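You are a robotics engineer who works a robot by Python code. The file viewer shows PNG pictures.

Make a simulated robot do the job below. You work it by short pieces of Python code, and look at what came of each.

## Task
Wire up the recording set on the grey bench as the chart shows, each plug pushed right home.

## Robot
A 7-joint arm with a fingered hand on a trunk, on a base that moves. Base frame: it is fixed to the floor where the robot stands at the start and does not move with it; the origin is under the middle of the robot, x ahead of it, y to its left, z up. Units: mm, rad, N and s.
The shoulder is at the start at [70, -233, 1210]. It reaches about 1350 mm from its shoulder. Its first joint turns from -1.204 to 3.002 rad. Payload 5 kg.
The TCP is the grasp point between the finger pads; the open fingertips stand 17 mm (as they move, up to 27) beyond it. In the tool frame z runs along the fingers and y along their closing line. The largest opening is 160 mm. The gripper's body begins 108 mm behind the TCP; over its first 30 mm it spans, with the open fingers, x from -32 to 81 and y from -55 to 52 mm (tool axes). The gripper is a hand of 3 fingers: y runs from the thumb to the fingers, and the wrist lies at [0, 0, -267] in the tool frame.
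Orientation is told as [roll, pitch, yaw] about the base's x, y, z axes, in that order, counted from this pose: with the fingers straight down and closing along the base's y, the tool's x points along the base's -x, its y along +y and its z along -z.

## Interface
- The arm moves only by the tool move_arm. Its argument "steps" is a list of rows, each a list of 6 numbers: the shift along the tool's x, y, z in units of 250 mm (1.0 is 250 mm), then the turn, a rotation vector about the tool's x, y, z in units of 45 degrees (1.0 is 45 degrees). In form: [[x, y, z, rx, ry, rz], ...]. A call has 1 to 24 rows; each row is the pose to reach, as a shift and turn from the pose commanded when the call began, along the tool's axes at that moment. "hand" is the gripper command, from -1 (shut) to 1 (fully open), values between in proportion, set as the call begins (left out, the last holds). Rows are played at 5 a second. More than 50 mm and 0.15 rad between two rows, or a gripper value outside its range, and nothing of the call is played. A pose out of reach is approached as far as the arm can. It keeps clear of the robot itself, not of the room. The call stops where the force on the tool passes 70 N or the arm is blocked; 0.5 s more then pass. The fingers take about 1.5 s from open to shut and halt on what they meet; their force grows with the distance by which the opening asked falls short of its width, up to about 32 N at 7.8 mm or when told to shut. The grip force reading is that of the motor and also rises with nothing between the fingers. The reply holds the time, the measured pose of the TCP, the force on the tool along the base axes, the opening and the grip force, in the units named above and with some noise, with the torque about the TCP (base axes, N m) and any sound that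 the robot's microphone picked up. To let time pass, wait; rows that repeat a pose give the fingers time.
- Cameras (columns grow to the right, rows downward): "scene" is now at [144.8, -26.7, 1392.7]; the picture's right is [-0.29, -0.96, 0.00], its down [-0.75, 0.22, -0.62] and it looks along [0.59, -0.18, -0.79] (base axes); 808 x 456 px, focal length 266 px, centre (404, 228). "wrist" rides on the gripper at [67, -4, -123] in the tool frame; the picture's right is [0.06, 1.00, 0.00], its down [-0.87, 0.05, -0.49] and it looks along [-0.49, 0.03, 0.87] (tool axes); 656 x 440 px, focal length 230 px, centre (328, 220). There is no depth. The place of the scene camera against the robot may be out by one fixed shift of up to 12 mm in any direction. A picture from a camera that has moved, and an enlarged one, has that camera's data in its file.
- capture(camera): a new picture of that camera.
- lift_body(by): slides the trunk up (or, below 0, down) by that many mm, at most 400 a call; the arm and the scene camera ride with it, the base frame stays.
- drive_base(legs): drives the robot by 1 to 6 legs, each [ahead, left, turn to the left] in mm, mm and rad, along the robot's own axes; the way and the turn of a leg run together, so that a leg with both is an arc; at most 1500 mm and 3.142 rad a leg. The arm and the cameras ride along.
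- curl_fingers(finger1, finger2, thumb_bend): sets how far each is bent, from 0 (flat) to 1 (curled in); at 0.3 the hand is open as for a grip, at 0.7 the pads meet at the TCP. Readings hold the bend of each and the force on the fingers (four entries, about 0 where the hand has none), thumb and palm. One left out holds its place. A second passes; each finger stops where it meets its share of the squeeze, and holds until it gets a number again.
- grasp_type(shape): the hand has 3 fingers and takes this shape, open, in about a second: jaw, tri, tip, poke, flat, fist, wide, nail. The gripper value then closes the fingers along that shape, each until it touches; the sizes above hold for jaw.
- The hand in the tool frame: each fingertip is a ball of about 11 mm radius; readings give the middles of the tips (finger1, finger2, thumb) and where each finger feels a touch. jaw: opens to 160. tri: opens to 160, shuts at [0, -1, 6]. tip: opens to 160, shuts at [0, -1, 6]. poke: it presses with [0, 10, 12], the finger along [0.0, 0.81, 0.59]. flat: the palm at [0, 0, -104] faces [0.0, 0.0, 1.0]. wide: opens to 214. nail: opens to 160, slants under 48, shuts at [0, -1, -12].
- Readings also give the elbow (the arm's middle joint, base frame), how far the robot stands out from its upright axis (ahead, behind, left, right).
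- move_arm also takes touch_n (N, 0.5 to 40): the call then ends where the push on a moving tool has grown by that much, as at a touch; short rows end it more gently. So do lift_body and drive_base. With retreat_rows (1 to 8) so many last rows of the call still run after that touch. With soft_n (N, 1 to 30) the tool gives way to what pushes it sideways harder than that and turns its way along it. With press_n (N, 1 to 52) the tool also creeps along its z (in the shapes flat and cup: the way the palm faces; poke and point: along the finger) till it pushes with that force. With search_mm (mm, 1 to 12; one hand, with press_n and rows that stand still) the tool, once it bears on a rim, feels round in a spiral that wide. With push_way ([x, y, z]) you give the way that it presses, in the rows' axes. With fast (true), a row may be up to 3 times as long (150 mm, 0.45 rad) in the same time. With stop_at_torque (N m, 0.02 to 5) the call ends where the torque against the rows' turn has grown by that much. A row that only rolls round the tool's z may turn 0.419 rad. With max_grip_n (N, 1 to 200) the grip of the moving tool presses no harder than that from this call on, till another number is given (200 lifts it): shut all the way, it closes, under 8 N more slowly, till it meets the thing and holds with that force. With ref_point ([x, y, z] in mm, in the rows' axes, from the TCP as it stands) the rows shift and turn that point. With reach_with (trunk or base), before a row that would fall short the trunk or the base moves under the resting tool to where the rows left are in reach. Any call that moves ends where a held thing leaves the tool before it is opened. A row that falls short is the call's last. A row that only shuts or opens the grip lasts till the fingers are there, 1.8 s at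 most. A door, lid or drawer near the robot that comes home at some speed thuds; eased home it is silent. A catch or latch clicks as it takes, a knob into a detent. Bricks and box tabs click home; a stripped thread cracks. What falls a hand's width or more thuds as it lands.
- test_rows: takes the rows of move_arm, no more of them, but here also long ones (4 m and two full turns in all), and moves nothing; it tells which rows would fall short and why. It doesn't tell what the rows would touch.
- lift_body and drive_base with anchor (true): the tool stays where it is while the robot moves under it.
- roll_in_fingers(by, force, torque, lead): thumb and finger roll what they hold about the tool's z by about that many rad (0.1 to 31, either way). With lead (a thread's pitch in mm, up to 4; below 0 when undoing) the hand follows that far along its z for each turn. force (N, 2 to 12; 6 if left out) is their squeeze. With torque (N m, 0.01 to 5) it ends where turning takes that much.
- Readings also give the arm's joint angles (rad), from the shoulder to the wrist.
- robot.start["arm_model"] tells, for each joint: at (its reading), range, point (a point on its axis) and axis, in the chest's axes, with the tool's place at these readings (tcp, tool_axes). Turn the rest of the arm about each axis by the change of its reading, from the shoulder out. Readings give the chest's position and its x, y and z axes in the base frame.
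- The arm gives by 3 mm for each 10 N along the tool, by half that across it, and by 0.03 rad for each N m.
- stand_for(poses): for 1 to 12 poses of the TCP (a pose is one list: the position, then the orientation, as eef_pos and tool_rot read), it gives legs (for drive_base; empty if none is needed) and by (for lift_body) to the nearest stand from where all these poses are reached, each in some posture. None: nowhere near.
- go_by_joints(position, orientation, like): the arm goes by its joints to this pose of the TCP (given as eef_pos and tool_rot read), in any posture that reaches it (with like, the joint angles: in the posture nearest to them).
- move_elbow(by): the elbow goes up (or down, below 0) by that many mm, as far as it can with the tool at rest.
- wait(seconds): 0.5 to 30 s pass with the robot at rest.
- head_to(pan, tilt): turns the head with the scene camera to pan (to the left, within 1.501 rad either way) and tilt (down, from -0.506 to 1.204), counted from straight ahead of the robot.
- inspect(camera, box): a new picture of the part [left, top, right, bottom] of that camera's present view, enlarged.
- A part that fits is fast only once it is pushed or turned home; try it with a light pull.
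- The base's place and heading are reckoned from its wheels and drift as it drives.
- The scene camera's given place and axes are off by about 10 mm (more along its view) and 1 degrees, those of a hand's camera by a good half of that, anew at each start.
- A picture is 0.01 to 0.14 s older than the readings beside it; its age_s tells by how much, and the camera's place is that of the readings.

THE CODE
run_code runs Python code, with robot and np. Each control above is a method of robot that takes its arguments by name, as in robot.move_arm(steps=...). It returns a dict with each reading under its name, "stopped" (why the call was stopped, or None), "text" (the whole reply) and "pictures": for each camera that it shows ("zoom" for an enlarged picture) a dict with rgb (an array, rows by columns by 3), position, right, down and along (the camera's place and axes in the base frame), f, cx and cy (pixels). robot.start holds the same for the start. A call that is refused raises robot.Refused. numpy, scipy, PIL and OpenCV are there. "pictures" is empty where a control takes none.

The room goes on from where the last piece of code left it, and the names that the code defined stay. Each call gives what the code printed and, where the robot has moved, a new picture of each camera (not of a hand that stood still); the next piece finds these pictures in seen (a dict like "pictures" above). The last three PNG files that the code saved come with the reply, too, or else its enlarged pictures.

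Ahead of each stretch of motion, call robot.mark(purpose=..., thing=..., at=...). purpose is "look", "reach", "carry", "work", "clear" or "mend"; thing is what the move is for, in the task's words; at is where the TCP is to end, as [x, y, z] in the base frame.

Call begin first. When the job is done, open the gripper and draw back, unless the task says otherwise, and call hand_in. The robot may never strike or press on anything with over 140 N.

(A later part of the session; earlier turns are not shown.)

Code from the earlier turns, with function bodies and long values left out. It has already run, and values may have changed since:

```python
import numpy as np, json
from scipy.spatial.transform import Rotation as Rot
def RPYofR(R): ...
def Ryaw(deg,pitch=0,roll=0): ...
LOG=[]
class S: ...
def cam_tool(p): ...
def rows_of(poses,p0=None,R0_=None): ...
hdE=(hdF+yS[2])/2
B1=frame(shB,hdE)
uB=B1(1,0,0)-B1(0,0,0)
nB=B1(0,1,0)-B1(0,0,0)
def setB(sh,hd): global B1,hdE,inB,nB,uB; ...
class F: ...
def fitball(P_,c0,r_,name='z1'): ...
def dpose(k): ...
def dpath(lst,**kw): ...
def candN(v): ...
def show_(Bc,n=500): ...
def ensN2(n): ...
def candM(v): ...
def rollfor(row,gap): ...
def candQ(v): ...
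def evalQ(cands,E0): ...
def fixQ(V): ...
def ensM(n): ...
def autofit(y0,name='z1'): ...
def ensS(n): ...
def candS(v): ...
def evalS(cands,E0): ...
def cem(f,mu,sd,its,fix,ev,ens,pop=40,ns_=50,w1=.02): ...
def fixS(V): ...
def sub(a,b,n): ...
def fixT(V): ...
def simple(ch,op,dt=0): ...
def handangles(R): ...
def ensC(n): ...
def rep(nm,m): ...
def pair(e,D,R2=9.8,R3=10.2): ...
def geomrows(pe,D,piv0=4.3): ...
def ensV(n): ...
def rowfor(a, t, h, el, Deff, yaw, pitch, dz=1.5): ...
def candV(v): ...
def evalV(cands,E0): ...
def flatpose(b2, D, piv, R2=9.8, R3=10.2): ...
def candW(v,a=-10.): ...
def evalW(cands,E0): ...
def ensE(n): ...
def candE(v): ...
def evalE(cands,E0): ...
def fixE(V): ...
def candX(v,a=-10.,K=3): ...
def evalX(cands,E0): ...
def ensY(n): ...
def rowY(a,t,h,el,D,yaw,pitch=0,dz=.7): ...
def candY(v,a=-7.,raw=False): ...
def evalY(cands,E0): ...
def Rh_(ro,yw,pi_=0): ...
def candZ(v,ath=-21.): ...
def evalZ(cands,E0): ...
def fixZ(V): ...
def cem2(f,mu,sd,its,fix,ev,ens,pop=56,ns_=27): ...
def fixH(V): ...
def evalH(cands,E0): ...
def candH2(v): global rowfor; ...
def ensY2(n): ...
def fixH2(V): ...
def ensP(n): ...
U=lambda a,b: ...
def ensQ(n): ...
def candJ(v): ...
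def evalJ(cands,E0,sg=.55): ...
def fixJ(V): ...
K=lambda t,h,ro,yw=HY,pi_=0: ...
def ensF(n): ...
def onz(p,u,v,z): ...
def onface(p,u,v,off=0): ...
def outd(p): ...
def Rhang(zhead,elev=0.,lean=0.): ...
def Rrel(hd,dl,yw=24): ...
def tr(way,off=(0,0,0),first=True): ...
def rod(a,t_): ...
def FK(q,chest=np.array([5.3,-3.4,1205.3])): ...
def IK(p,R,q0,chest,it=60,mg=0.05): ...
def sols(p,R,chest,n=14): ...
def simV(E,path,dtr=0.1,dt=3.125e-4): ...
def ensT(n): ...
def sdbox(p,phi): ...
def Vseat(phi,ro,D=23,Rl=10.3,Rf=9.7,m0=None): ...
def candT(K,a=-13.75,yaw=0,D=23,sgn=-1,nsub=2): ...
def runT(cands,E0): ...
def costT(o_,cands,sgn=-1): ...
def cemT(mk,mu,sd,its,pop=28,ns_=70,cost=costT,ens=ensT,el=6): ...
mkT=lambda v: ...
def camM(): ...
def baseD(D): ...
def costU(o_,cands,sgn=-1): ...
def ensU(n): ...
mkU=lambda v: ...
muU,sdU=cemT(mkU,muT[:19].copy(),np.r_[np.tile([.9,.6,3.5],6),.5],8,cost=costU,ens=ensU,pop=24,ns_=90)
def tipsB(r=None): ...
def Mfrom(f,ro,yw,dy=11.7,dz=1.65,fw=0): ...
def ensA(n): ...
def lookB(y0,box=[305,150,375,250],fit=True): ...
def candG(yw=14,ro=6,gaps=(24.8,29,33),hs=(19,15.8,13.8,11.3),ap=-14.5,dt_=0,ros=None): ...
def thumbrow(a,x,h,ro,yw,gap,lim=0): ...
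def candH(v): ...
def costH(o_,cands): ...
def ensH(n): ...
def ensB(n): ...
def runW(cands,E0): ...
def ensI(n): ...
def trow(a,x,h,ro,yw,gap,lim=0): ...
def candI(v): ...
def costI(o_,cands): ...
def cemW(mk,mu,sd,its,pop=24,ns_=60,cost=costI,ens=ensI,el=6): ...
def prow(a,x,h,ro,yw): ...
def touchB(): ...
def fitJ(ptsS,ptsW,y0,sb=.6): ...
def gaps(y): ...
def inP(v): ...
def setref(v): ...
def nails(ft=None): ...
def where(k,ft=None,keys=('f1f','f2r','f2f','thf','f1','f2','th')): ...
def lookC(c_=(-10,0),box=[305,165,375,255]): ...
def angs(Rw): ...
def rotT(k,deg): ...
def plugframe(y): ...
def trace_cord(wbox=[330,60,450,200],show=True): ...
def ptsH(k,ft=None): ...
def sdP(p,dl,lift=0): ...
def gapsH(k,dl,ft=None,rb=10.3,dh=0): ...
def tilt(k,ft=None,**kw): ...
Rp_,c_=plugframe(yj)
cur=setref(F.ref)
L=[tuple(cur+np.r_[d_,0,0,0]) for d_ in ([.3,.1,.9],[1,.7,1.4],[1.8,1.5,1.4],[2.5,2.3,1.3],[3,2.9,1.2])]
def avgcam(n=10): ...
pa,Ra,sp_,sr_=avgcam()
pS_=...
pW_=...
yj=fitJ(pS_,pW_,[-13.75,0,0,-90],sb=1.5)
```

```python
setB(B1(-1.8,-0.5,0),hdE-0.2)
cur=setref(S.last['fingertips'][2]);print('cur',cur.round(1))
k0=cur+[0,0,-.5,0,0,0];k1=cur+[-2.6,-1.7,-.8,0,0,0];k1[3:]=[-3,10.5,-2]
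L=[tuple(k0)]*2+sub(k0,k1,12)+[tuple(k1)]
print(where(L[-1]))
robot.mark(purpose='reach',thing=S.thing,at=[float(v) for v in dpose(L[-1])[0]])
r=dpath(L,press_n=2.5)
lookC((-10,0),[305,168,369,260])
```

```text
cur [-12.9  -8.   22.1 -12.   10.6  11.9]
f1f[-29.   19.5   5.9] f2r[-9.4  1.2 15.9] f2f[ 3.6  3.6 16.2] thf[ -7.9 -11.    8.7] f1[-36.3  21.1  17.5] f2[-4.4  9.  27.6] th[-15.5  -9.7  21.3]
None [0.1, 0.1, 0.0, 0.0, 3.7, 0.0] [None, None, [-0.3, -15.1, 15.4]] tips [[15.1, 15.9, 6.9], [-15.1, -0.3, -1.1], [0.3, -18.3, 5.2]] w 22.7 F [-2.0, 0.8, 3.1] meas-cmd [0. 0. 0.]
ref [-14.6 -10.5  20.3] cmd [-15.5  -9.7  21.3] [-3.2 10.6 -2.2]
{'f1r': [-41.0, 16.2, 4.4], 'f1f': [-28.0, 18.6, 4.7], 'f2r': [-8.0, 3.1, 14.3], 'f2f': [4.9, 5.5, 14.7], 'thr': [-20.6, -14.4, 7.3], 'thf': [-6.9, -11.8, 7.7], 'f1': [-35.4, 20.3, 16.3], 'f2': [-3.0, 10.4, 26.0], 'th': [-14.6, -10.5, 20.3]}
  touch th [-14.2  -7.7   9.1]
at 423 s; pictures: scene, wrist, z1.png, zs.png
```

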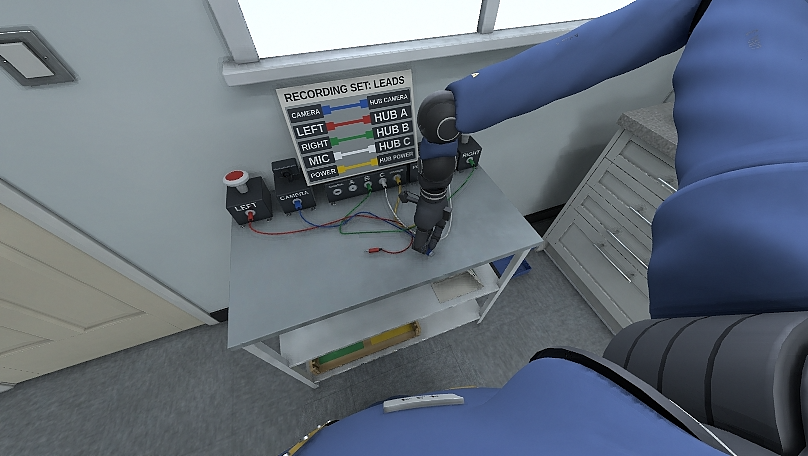

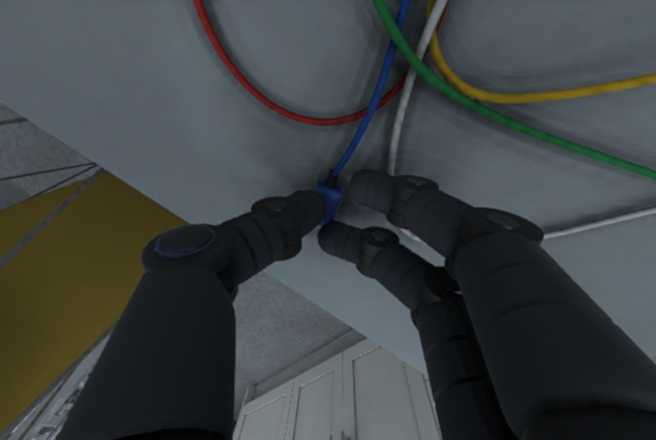

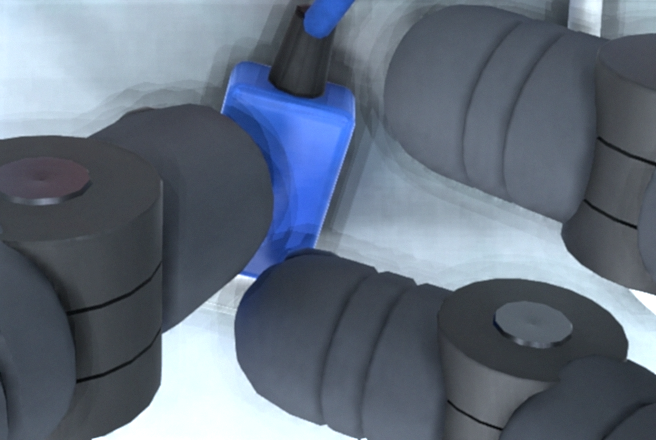

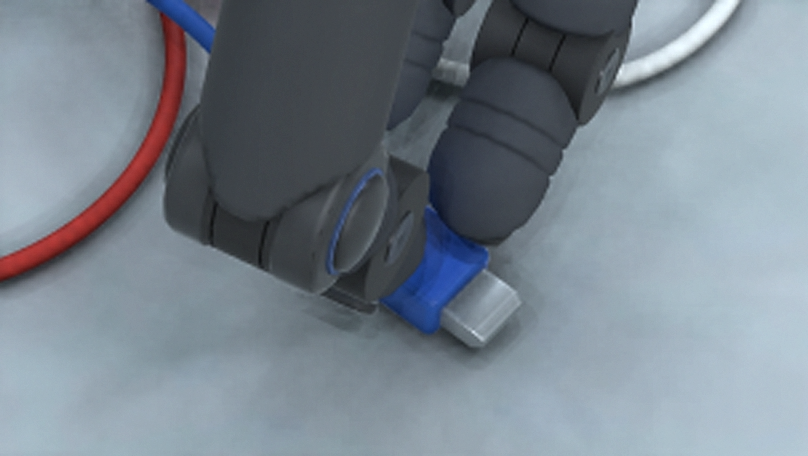

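```python
robot.mark(purpose='reach',thing=S.thing,at=[float(v) for v in S.p])
r=robot.curl_fingers(finger2=0.672);S.last=r;print(r['fingertips'],r['bend'],r['finger forces'],r.get('touch'),r['wrist_force'],r['width'])
lookC((-10,0),[305,168,369,260])
```

```text
[[15.1, 15.9, 6.9], [-15.3, 16.7, 5.9], [0.3, -18.3, 5.2]] [0.67, 0.67, 0.67] [0.0, 0.0, 0.0, 0.1, 0.8, 0.0] [None, None, [-1.1, -12.5, 14.1]] [-0.6, -0.4, 0.8] 22.9
ref [-13.8 -10.   20.7] cmd [-15.5  -9.7  21.3] [-3.1 10.6 -2.2]
{'f1r': [-40.2, 16.6, 4.8], 'f1f': [-27.2, 19.1, 5.2], 'f2r': [-10.5, 23.1, 6.7], 'f2f': [2.4, 25.6, 7.0], 'thr': [-19.8, -13.9, 7.7], 'thf': [-6.1, -11.3, 8.1], 'f1': [-34.6, 20.7, 16.8], 'f2': [-4.9, 27.2, 18.6], 'th': [-13.8, -10.0, 20.7]}
  touch th [-13.2  -4.5  10.6]
at 425 s; pictures: scene, wrist, z1.png, zs.png
```

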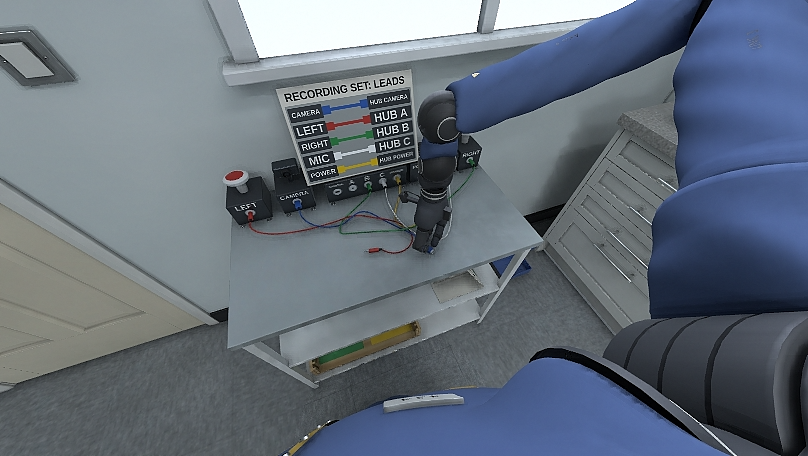

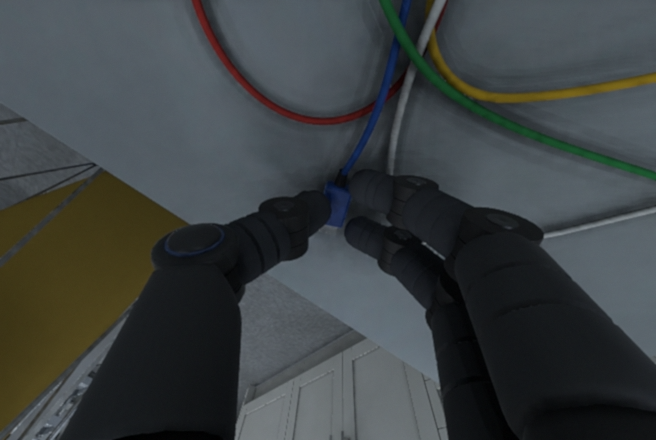

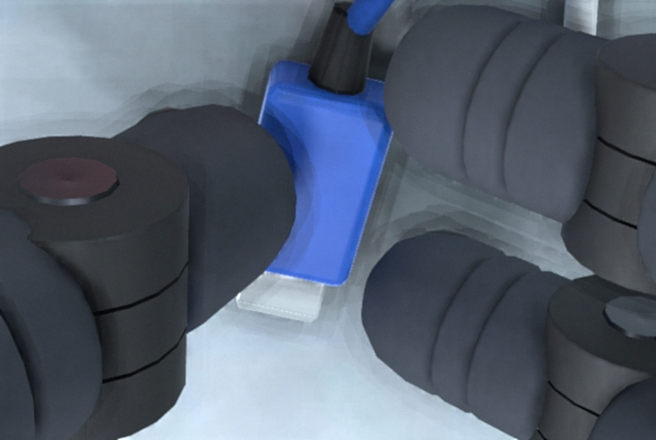

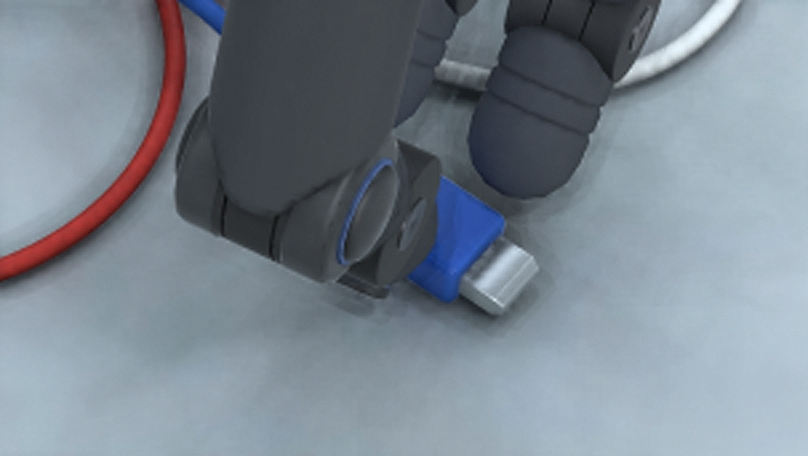

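```python
PI0=2
pS_=dict(pin=[(460,293),(478,306),(496,316),(504,311),(522,291),(539,269),(533,257),(518,246),(502,236)],body=[(412,279),(428,291),(446,302),(456,299),(505,219),(498,211),(470,194),(443,177)])
pW_=dict(body=[(257,124),(272,67),(282,60),(305,64),(383,82),(393,138),(371,210),(349,278),(338,286),(300,280),(267,273)],pin=[(236,299),(243,307),(280,315),(313,322),(321,311)],boot=[(308,72),(335,2),(372,35),(364,85)])
yj=fitJ(pS_,pW_,[-13.75,3,0,-88],sb=2.5);gaps(yj)
Rp_,c_=plugframe(yj);print('nose',(c_+Rp_@[13.75,0,0]).round(1),'tail',(c_+Rp_@[-13.75,0,0]).round(1))
```

```text
mid a,t [-14.4   6.6] dhd 1.5 PHI -88.8 lift,pitch [1.8 0.4] scene off [ 2.2 -0.2] cost 9.8
f1 ball gap 0.0 [-19.8   9.6 -14.4] nail [(11.8, array([-25.3,  -2.6,  -9.6])), (3.3, array([-12.3,  -2.3, -11.7]))]
f2 ball gap 3.2 [ 10.1  11.4 -20.1] nail [(6.9, array([  4.5,  -0.8, -15.2])), (10.1, array([ 17.5,  -0.5, -17.3]))]
th ball gap 1.5 [ 0.2 12.8 17. ] nail [(10.0, array([-5.9, -0.6, 18.4])), (7.9, array([ 7.2, -0.2, 16.2]))]
nose [-0.7  7.   7.6] tail [-28.1   6.3   7.5]
at 425 s; pictures: o2.png, o1.png
```

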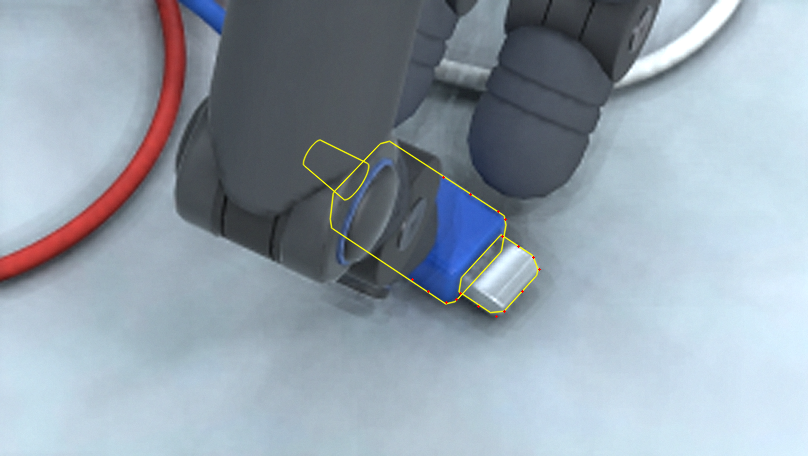

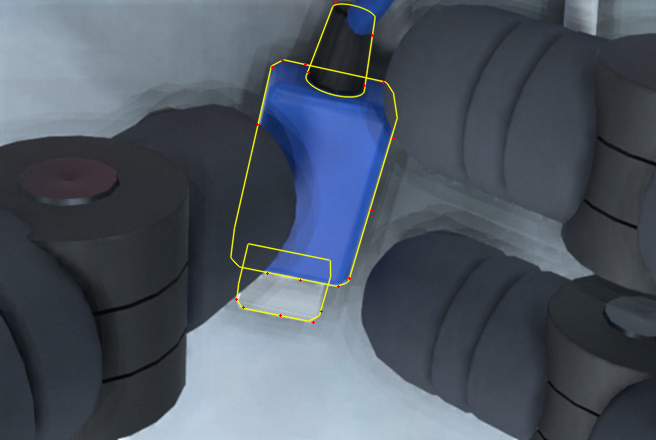

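```python
setB(B1(-0.7,-6.8,0),hdE+1.5)
cur=setref([0.3,-9.8,13.6]);print('cur',cur.round(1))
k1=cur+[0,0,-.4,0,0,0];k1[3:]=[-9,cur[4],3]
L=sub(cur,k1,5)
print(where(cur,keys=('f1r','f2r','f1','f2','th')));print(where(L[-1],keys=('f1r','f2r','f1','f2','th')))
robot.mark(purpose='reach',thing=S.thing,at=[float(v) for v in dpose(L[-1])[0]])
r=dpath(L)
lookC((-10,0),[305,168,369,260])
```

```text
cur [-14.6  -8.5  11.9  -3.1   9.1  -2. ]
f1r[-39.2  10.9   4.8] f2r[-9.4 16.6  6.6] f1[-33.5  14.8  16.8] f2[-3.7 20.5 18.5] th[-13.5 -16.5  20.7]
f1r[-39.7  10.3   4.4] f2r[-9.8 15.7  2.9] f1[-32.9  15.4  15.2] f2[-3.  20.9 13.8] th[-12.8 -15.4  21. ]
None [0.1, 0.9, 0.0, 0.0, 1.0, 0.0] [None, [-13.6, 9.5, 10.3], [-3.2, -7.0, 9.4]] tips [[15.0, 16.9, 7.0], [-15.1, 18.1, 7.4], [-0.2, -16.7, 5.0]] w 22.1 F [0.7, 0.3, -0.2] meas-cmd [-0.1  0.1 -0.1]
ref [-14.9  -7.7  11.4] cmd [-14.6  -8.5  11.5] [-8.7  9.1  3. ]
{'f1r': [-40.1, 12.1, 4.2], 'f1f': [-27.0, 14.1, 3.2], 'f2r': [-10.6, 17.7, 1.3], 'f2f': [2.4, 19.7, 0.3], 'thr': [-20.1, -18.0, 9.0], 'thf': [-6.3, -15.9, 8.0], 'f1': [-33.3, 17.3, 15.1], 'f2': [-3.8, 22.8, 12.2], 'th': [-12.9, -13.0, 20.9]}
  touch f2 [-4.1 13.8  9.9]
  touch th [-11.7  -3.7  14. ]
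at 427 s; pictures: scene, wrist, z1.png, zs.png
```

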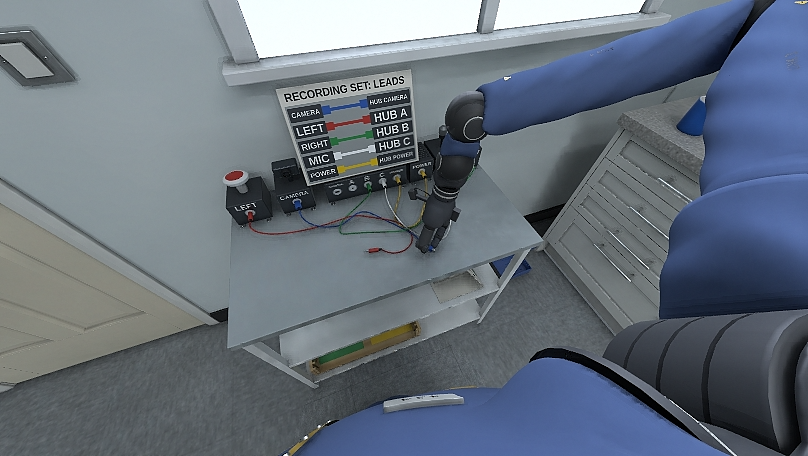

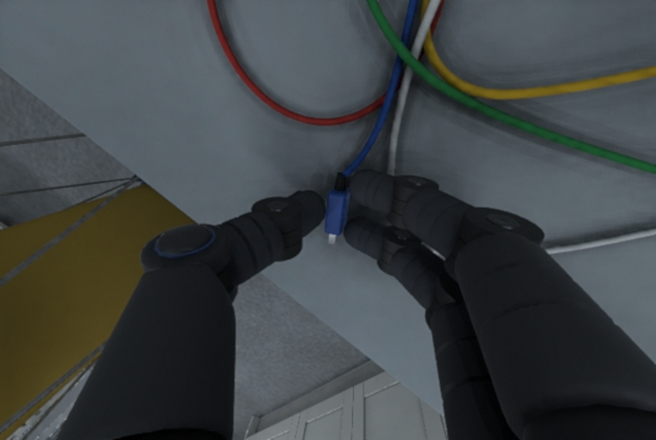

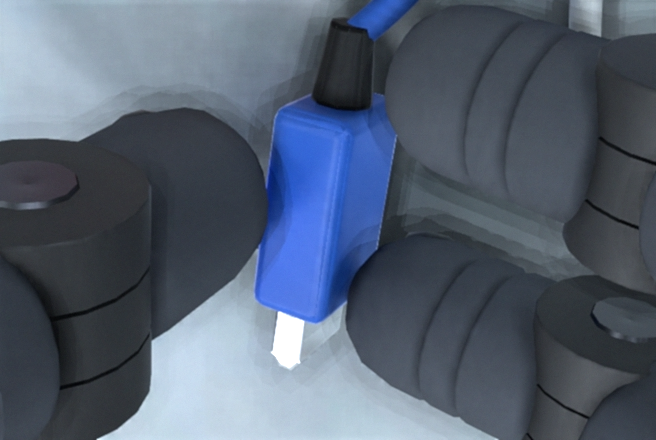

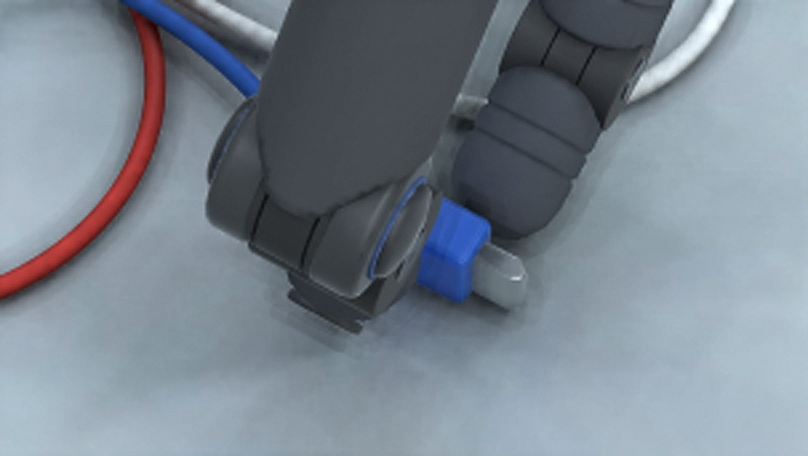

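```python
PI0=2
pS_=dict(pin=[(471,291),(490,302),(508,310),(521,302),(528,283),(523,262),(505,251),(490,242)],body=[(417,284),(438,294),(459,303),(468,296),(491,226),(484,218),(465,207),(445,196)])
pW_=dict(body=[(274,116),(282,107),(308,97),(384,96),(397,140),(388,195),(379,250),(345,300),(324,320),(314,322),(285,315),(256,300),(262,240),(268,180)],pin=[(275,320),(272,355),(283,366),(297,366),(326,343),(337,325)],boot=[(313,95),(331,19),(349,19),(374,42),(372,100)])
yj=fitJ(pS_,pW_,[-13.75,3,0,-40],sb=2.5);gaps(yj)
Rp_,c_=plugframe(yj);print('nose',(c_+Rp_@[13.75,0,0]).round(1),'tail',(c_+Rp_@[-13.75,0,0]).round(1))
print(fitball([(268,195),(262,160),(245,130),(215,112),(262,240),(240,275)],[-0.2,-16.7,5],10.7))
print(fitball([(346,305),(350,280),(368,252),(395,236),(352,335),(370,360)],[-15.1,18.1,7.4],10.3))
print(fitball([(385,95),(390,55),(410,25),(445,7),(392,130),(412,160)],[15,16.9,7],10.3))
```

```text
mid a,t [-12.7   4.1] dhd 7.4 PHI -56.0 lift,pitch [ 1.1 -4.3] scene off [ 2.7 -1.3] cost 93.6
f1 ball gap -1.2 [-19.   11.1 -11.4] nail [(13.1, array([-25.5,  -1.5, -13.3])), (5.2, array([-12.3,  -1.3, -13.6]))]
f2 ball gap -2.1 [ 11.1  11.6 -13.2] nail [(6.8, array([  4.6,  -1. , -15.1])), (8.5, array([ 17.8,  -0.9, -15.3]))]
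th ball gap 0.9 [-3.1 -1.3 19.6] nail [(10.1, array([ -9.7, -13.3,  14. ])), (9.9, array([  3.5, -13.2,  13.8]))]
nose [0.9 5.9 9.8] tail [-26.3   2.4  11.9]
(array([ -0.2, -17. ,   5.6]), np.float64(0.91))
(array([-15.1,  14.6,   6.8]), np.float64(0.06))
(array([15. , 16.4,  7.9]), np.float64(0.2))
at 427 s; pictures: o2.png, o1.png
```

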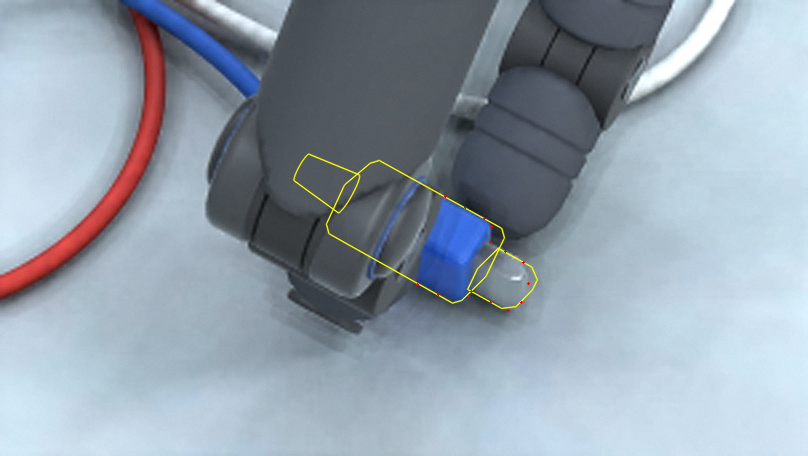

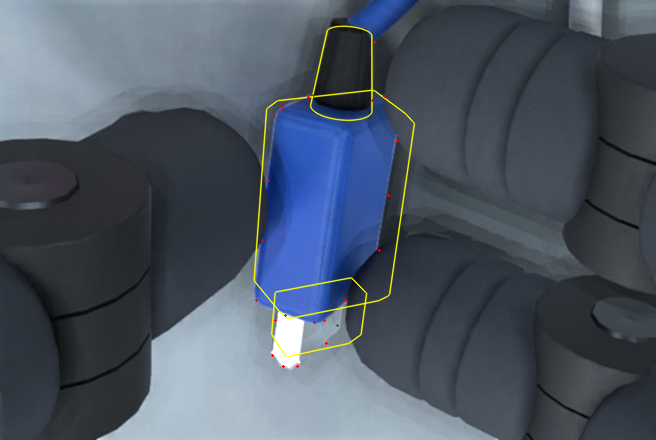

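```python
for ph0 in (-25,-10):
    yj=fitJ(pS_,pW_,[-13.75,3,0,ph0],sb=2.5);gaps(yj)
Rp_,c_=plugframe(yj);print('nose',(c_+Rp_@[13.75,0,0]).round(1),'tail',(c_+Rp_@[-13.75,0,0]).round(1))
```

```text
mid a,t [-13.5   3.3] dhd 5.1 PHI -12.9 lift,pitch [2.7 1.8] scene off [ 3.5 -1.1] cost 43.0
f1 ball gap 1.6 [-18.3  16.   -0.2] nail [(12.7, array([-25.8,   8. ,  -9.4])), (4.5, array([-12.7,   8.5, -10.9]))]
f2 ball gap 2.2 [11.4 18.  -4.5] nail [(7.5, array([  3.9,  10.1, -13.7])), (10.0, array([ 17. ,  10.5, -15.3]))]
th ball gap -0.7 [ -0.5 -13.9  12.1] nail [(13.5, array([ -8.3, -19. ,   0.7])), (13.0, array([  4.8, -18.5,  -0.8]))]
mid a,t [-13.6   3.3] dhd 5.0 PHI -11.7 lift,pitch [3.1 1.1] scene off [ 3.5 -1.2] cost 42.3
f1 ball gap 1.5 [-18.4  15.9  -0.2] nail [(12.7, array([-25.7,   8.1,  -9.7])), (4.7, array([-12.6,   8.7, -11.1]))]
f2 ball gap 2.4 [11.4 18.2 -4.2] nail [(7.7, array([  4.1,  10.4, -13.6])), (10.1, array([ 17.2,  10.9, -15. ]))]
th ball gap -0.7 [ -0.5 -14.1  11.7] nail [(13.5, array([ -8.2, -19. ,   0.1])), (13.0, array([  4.9, -18.5,  -1.3]))]
nose [ 0.1  4.4 12.6] tail [-27.3   2.1  12.1]
at 427 s; pictures: o2.png, o1.png
```

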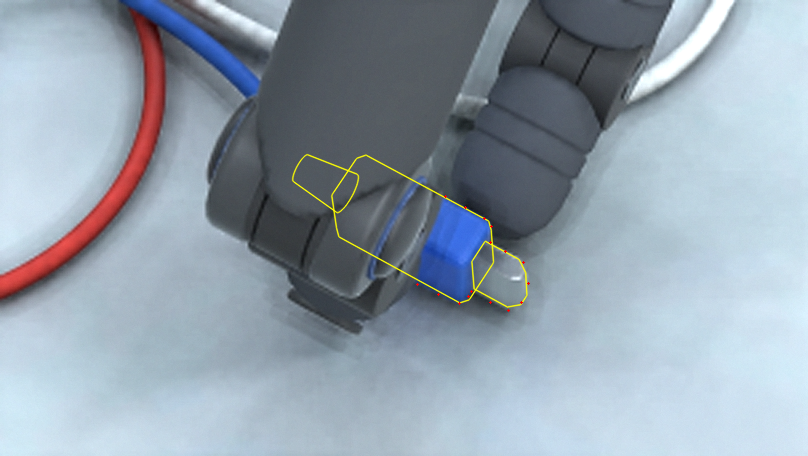

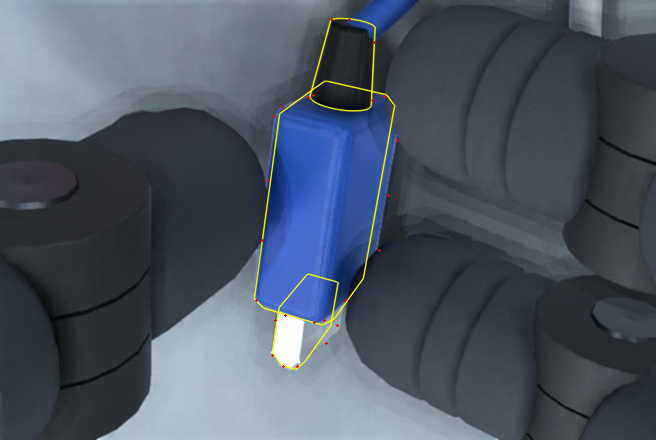

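```python
print(muU[:18].reshape(6,3).round(1))
for i in range(3):
    r=robot.wait(seconds=0.5);S.last=r;p=robot.capture(camera='wrist')['pictures']['wrist'];a_,b_=cam_tool(p)
    print((a_-S.p).round(2),(np.array(r['eef_pos'])-S.p).round(2),handangles(b_).round(2),r['fingertips'],r['finger forces'])
# reach of the leaning-back pose
cur=setref([-8.9,6.5,16.8])
def lean(yaw,p_,roll=0):
    """hand angles: yaw, then tipped nose-up by p_ about the plug's cross axis"""
    Rk=Rot.from_rotvec(uB*np.radians(roll)).as_matrix()@Ryaw(hdE+yaw,0,0);return handangles(Rot.from_rotvec(nB*np.radians(p_)).as_matrix()@Rk)
for p_ in (15,24,32):
    k=(-3,0,11,*lean(-22+4,p_));t_=robot.test_rows(steps=rows_of([dpose(k)]))['text'];print(p_,np.round(k,1),t_[:400])
```

```text
[[ -2.2  21.1 -13. ]
 [  2.   21.5  -7.7]
 [  8.3  21.7  12.3]
 [ 11.   19.8  27.8]
 [ 13.8  16.9  31.8]
 [ 10.8  21.1 -12.7]]
[ 0.43 -0.78 -1.33] [-0.43 -0.13 -0.41] [-8.71  9.12  2.99] [[15.0, 16.9, 7.0], [-14.7, 16.0, 6.2], [0.3, -18.5, 4.5]] [0.0, 0.1, 0.0, 0.0, 0.1, 0.0]
[ 0.43 -0.79 -1.33] [-0.33 -0.13 -0.31] [-8.71  9.12  2.99] [[15.0, 16.9, 7.0], [-14.7, 16.0, 6.2], [0.3, -18.5, 4.5]] [0.0, 0.0, 0.2, 0.0, 0.1, 0.1]
[ 0.43 -0.79 -1.33] [-0.33 -0.13 -0.31] [-8.71  9.12  2.99] [[15.0, 16.9, 7.0], [-14.7, 16.0, 6.2], [0.3, -18.5, 4.5]] [0.0, 0.0, 0.0, 0.1, 0.1, 0.0]
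15 [ -3.    0.   11.    4.8 -17.4 -15.7] every row is in reach
fingertips at the last pose, as now bent (base frame): [[540.0, -229.0, 775.0], [512.0, -235.0, 783.0], [517.0, -199.0, 778.0]]
24 [ -3.    0.   11.    7.5 -16.4 -25.1] every row is in reach
fingertips at the last pose, as now bent (base frame): [[541.0, -229.0, 772.0], [514.0, -234.0, 784.0], [518.0, -198.0, 775.0]]
32 [ -3.    0.   11.    9.8 -15.2 -33.3] every row is in reach
fingertips at the last pose, as now bent (base frame): [[541.0, -229.0, 769.0], [515.0, -233.0, 784.0], [518.0, -198.0, 772.0]]
at 428 s; pictures: scene, wrist
```

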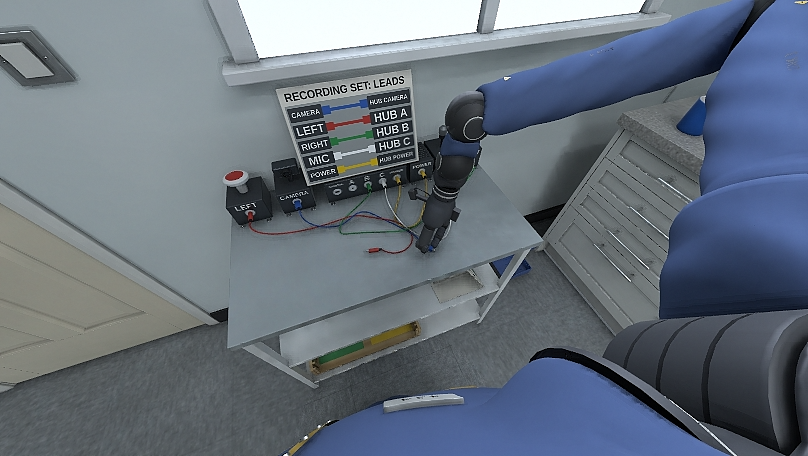

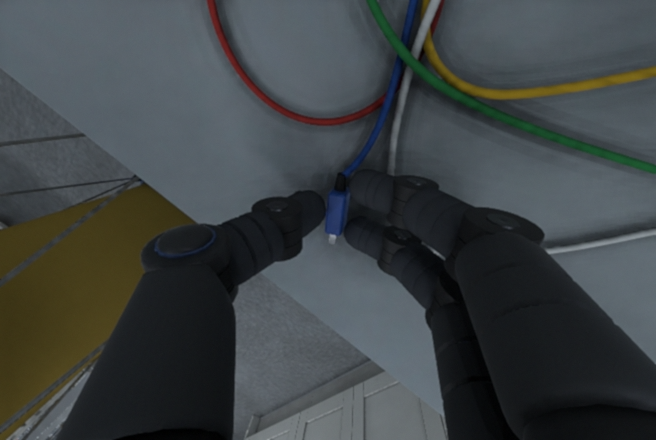

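```python
setB(B1(0.2,-4.6,0),hdE+4.5)
cur=setref([0,-1.3,5.5]);print(cur.round(1))
L=[(cur[0],cur[1],cur[2]+4,cur[3]+1,cur[4]-1,cur[5]-.5),(cur[0]*.5-6.75,cur[1]*.5+.5,cur[2]+9,-7,2,1),(-13.5,1.2,29.5,-8,0,0)]
for k in L: print(where(k,keys=('f1f','f2r','thf','f1','f2','th')))
robot.mark(purpose='mend',thing=S.thing,at=[float(v) for v in dpose(L[-1])[0]])
r=dpath(L)
lookC((-10,0),[305,160,369,252])
```

```text
[-15.7  -1.4  18.   -8.9   4.7   3.7]
f1f[-25.8  11.9   7.2] f2r[-9.2 12.1  7. ] thf[ -8.4 -21.7  12.5] f1[-31.8  15.5  19. ] f2[-2.2 16.4 18. ] th[-14.8 -18.3  25.4]
f1f[-23.8  13.6  12. ] f2r[-7.2 13.4 12.5] thf[ -7.4 -20.5  17.4] f1[-30.2  17.2  23.7] f2[-0.5 17.3 23.9] th[-14.3 -17.2  30.1]
f1f[-21.9  15.1  14. ] f2r[-5.4 14.3 14.9] thf[ -6.8 -19.5  20.4] f1[-28.5  19.   25.5] f2[ 1.2 18.2 26.4] th[-13.8 -15.7  32.9]
None [0.1, 0.0, 0.1, 0.1, 0.0, 0.0] None tips [[15.0, 16.9, 7.0], [-14.7, 16.0, 6.2], [0.3, -18.5, 4.5]] w 22.4 F [-0.5, -0.8, 0.4] meas-cmd [-0.2 -0.2 -0.1]
ref [-13.5   1.   28.3] cmd [-13.5   1.2  29.5] [-7.9 -0.1 -0.1]
{'f1r': [-35.0, 15.0, 12.8], 'f1f': [-21.8, 14.9, 12.8], 'f2r': [-5.3, 14.1, 13.8], 'f2f': [7.9, 14.1, 13.8], 'thr': [-20.8, -19.6, 19.1], 'thf': [-6.8, -19.6, 19.1], 'f1': [-28.4, 18.9, 24.3], 'f2': [1.3, 18.0, 25.2], 'th': [-13.8, -15.9, 31.6]}
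at 429 s; pictures: scene, wrist, z1.png, zs.png
```

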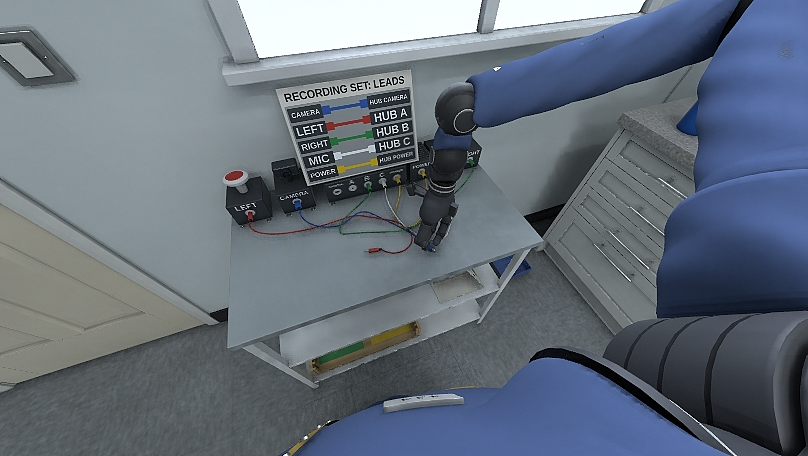

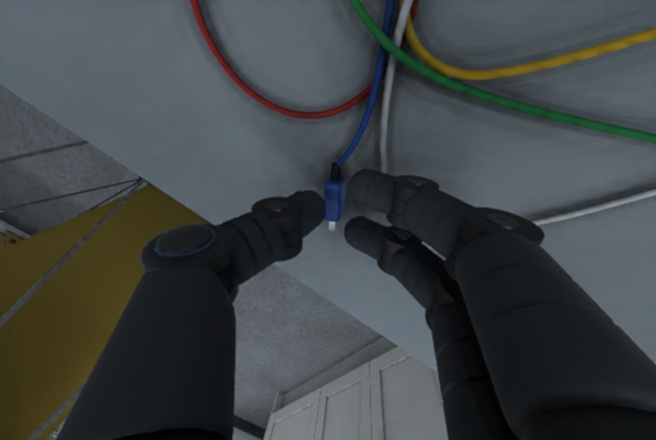

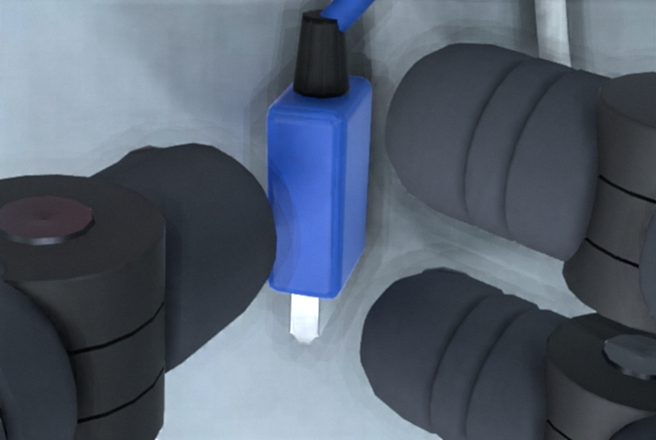

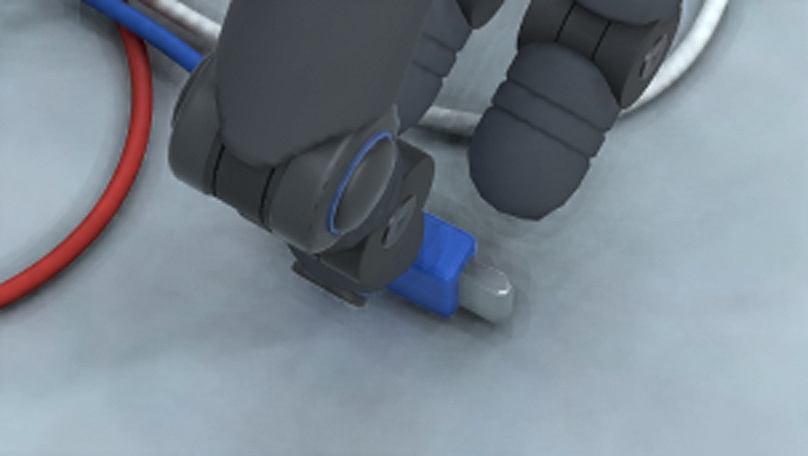

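```python
D_=[]
for r_ in LOG[-30:]:
    if 'wrist' in r_['pictures']:
        a_,b_=cam_tool(r_['pictures']['wrist']);D_.append(np.r_[a_-np.array(r_['eef_pos']),np.degrees(RPYofR(b_))])
D_=np.array(D_);print(D_.round(1));print(D_[:,:3].mean(0),D_[:,:3].std(0))
print('now',(S.cp-np.array(S.last['eef_pos'])).round(2),(S.cp-S.p).round(2))
PI0=0
pS_=dict(pin=[(458,305),(478,315),(497,323),(508,316),(513,295),(507,276),(490,265),(476,258)],body=[(390,288),(420,303),(448,317),(457,311),(476,242),(470,233),(448,222),(427,211)])
pW_=dict(body=[(267,113),(271,103),(292,85),(352,76),(368,78),(372,86),(369,165),(366,243),(350,272),(334,296),(305,296),(275,291),(270,284),(268,170)],pin=[(291,305),(290,332),(298,342),(311,342),(319,333)],boot=[(294,85),(302,13),(320,10),(344,30),(349,88)])
yj=fitJ(pS_,pW_,[-13.75,0,0,0],sb=2.5)
yw,xw=autofit([*yj[:3],0])
```

```text
[]
Traceback (most recent call last):
  File "code424", line 5, in <module>
    D_=np.array(D_);print(D_.round(1));print(D_[:,:3].mean(0),D_[:,:3].std(0))
                                             ~~^^^^^^
IndexError: too many indices for array: array is 1-dimensional, but 2 were indexed
at 429 s; pictures: none, as the robot has not moved
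```

```python
print('now',(S.cp-np.array(S.last['eef_pos'])).round(2),(S.cp-S.p).round(2))
PI0=0
pS_=dict(pin=[(458,305),(478,315),(497,323),(508,316),(513,295),(507,276),(490,265),(476,258)],body=[(390,288),(420,303),(448,317),(457,311),(476,242),(470,233),(448,222),(427,211)])
pW_=dict(body=[(267,113),(271,103),(292,85),(352,76),(368,78),(372,86),(369,165),(366,243),(350,272),(334,296),(305,296),(275,291),(270,284),(268,170)],pin=[(291,305),(290,332),(298,342),(311,342),(319,333)],boot=[(294,85),(302,13),(320,10),(344,30),(349,88)])
yj=fitJ(pS_,pW_,[-13.75,0,0,0],sb=2.5)
yw,xw=autofit([*yj[:3],0])
```

```text
now [ 0.5  -0.5  -2.45] [ 0.31 -0.66 -2.56]
mid a,t [-13.4  -0.2] dhd 2.4 PHI -10.0 lift,pitch [1.1 0.6] scene off [ 2.2 -0.9] cost 10.2
wrist: mid a,t [-13.   -0.3] dhd 2.5 PHI -8.3 dh -0.4 pivot t 6.3 cost 25.9
at 429 s; pictures: o2.png, o1.png
```

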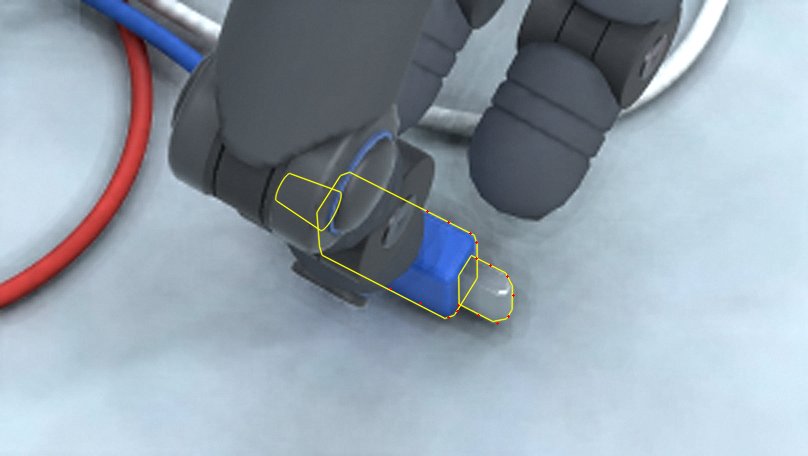

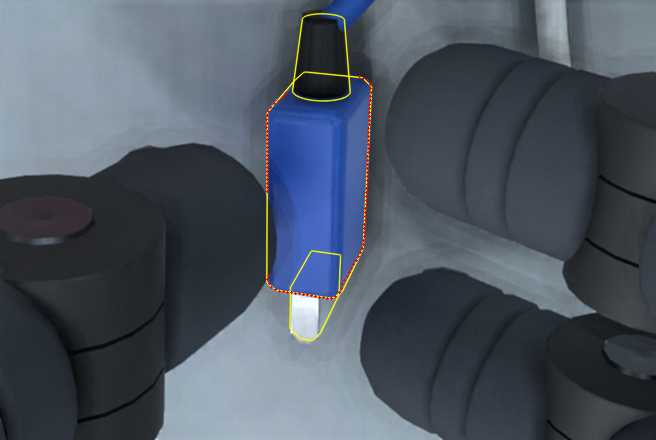

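```python
hd2=hdE+2.5;u2=np.array([np.cos(np.radians(hd2)),np.sin(np.radians(hd2)),0]);setB(B1(-13.2,-.7,0)+13.75*u2,hd2)
cur=setref([0,-1.3,5.5]);F.pos=F.pos+[0,0,.3];cur[2]+=.3;print(cur.round(1))
robot.mark(purpose='mend',thing=S.thing,at=[float(v) for v in S.p])
r=robot.curl_fingers(finger1=0.708,finger2=0.708,thumb_bend=0.707);S.last=r;print(r['fingertips'],r['bend'],r['finger forces'],r.get('touch'))
Lr=[(-13.5,1.6,25,-11,-1,0),(-13.5,1.9,22.5,-12.5,0,0),(-13.5,1.6,21.3,-12.5,0,0),(-13.5,-.1,21.3,-10.3,0,0),(-13.5,-2,21.5,-7.7,0,0),(-13.5,-5.15,21.6,2.3,0,0),(-13.5,-8.3,21.7,12.3,0,0),(-13.5,-9.65,20.75,19.1,0,0),(-13.5,-11,19.8,26,0,0)]
rows_=[];prev=tuple(cur)
for k in Lr:
    n_=int(np.ceil(abs(k[3]-prev[3])/7.9)) or 1;rows_+=sub(prev,k,n_);prev=k
t_=robot.test_rows(steps=rows_of([dpose(k) for k in rows_]))['text'];print(len(rows_),t_[:100])
if t_.startswith('every') and max(r['finger forces'])<1:
    robot.mark(purpose='work',thing=S.thing,at=[float(v) for v in dpose(rows_[-1])[0]])
    r=dpath(rows_)
lookC((-10,-6),[310,158,370,246])
```

```text
[-14.    0.3  28.6  -8.   -2.5   0.3]
[[15.0, 11.1, 6.7], [-14.3, 10.0, 5.9], [0.4, -12.2, 5.7]] [0.7, 0.7, 0.7] [0.0, 0.1, 0.0, 0.0, 0.0, 0.0] None
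11 every row is in reach
fingertips at the last pose, as now bent (base frame): [[535.0, -215.0, 784.0]
None [0.1, 0.2, 0.0, 0.0, 0.3, 0.0] None tips [[15.4, 10.8, 6.0], [-15.6, 11.3, 6.4], [0.4, -12.2, 5.7]] w 12.4 F [0.3, -0.7, -0.1] meas-cmd [-0.3 -1.3 -1.6]
ref [-14.1 -10.5  20.5] cmd [-13.5 -11.   19.8] [26.1  0.1  0. ]
{'f1r': [-36.1, 3.5, 13.5], 'f1f': [-22.9, 3.5, 13.6], 'f2r': [-5.1, 4.3, 13.5], 'f2f': [8.1, 4.3, 13.5], 'thr': [-21.5, -15.9, 3.3], 'thf': [-7.5, -15.9, 3.3], 'f1': [-29.5, 0.5, 25.3], 'f2': [1.5, 1.2, 25.2], 'th': [-14.5, -20.2, 15.5]}
at 433 s; pictures: scene, wrist, z1.png, zs.png
```

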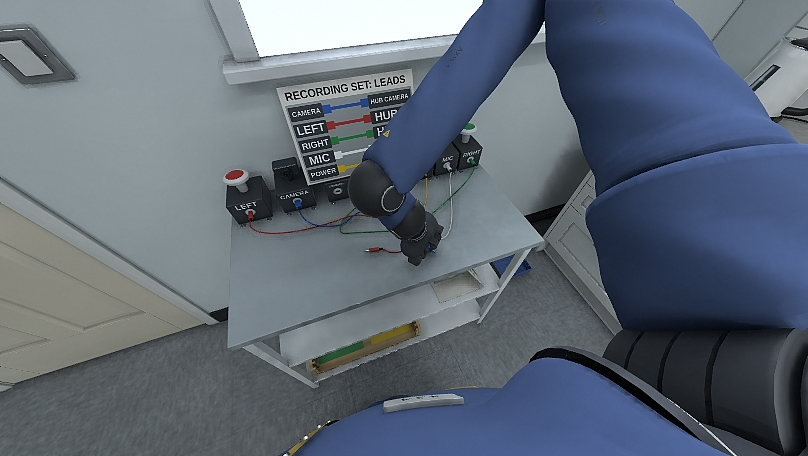

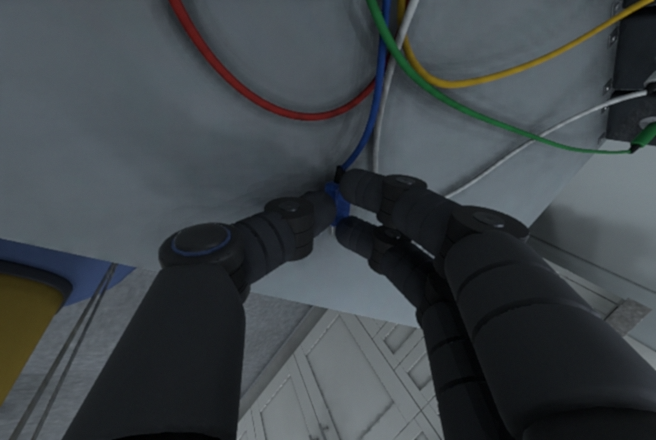

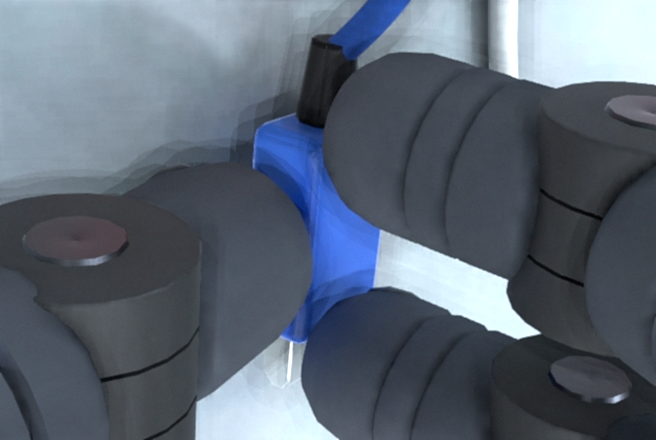

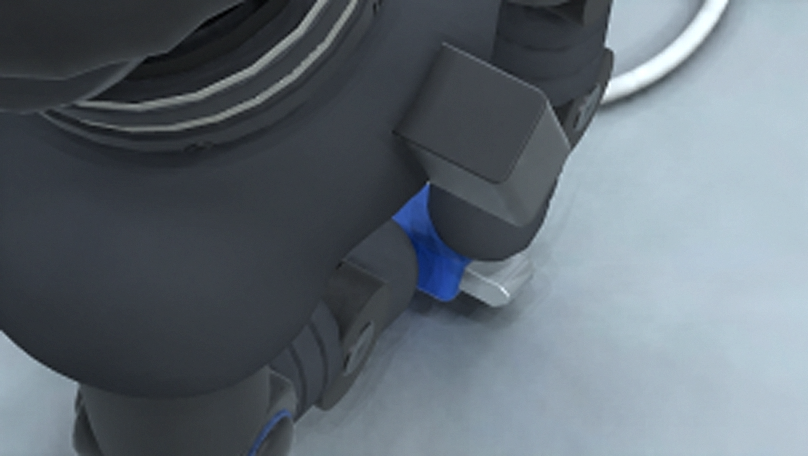

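```python
PI0=3
pS_=dict(pin=[(460,290),(480,300),(499,308),(508,302),(522,284),(535,265),(528,253)],body=[(418,289),(432,296),(446,302),(456,298),(395,214),(412,198),(427,184)])
pW_=dict(body=[(252,162),(255,135),(262,124),(292,114),(380,232),(377,260),(375,286),(283,337),(295,342)],pin=[(268,372),(275,383),(290,385)],boot=[(297,115),(312,40),(326,35),(357,62)])
for p0 in (-70,-55):
    yj=fitJ(pS_,pW_,[-13.75,-3,0,p0],sb=2.5);gaps(yj)
```

```text
mid a,t [-12.7  -1.9] dhd -2.1 PHI -67.4 lift,pitch [0.7 3.7] scene off [ 1.6 -0.5] cost 53.8
f1 ball gap 1.0 [-15.9  16.4   4.8] nail [(9.7, array([-23.3,   6. ,  -1.7])), (-0.1, array([-10.2,   5.4,  -2.4]))]
f2 ball gap -0.4 [15.  15.1  2.4] nail [(-0.7, array([ 7.6,  4.8, -4.1])), (7.0, array([20.7,  4.2, -4.9]))]
th ball gap 0.7 [-0.8 -1.4 19.3] nail [(4.9, array([-8.3, -9.8,  9.8])), (5.1, array([  4.9, -10.4,   9. ]))]
mid a,t [-12.7  -1.9] dhd -2.1 PHI -67.4 lift,pitch [0.7 3.7] scene off [ 1.6 -0.5] cost 53.8
f1 ball gap 1.0 [-15.9  16.4   4.8] nail [(9.7, array([-23.3,   6. ,  -1.7])), (-0.1, array([-10.2,   5.4,  -2.4]))]
f2 ball gap -0.4 [15.  15.1  2.4] nail [(-0.7, array([ 7.6,  4.8, -4.1])), (7.0, array([20.7,  4.2, -4.9]))]
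th ball gap 0.7 [-0.8 -1.4 19.3] nail [(4.9, array([-8.3, -9.8,  9.8])), (5.1, array([  4.9, -10.4,   9. ]))]
at 433 s; pictures: o2.png, o1.png
```

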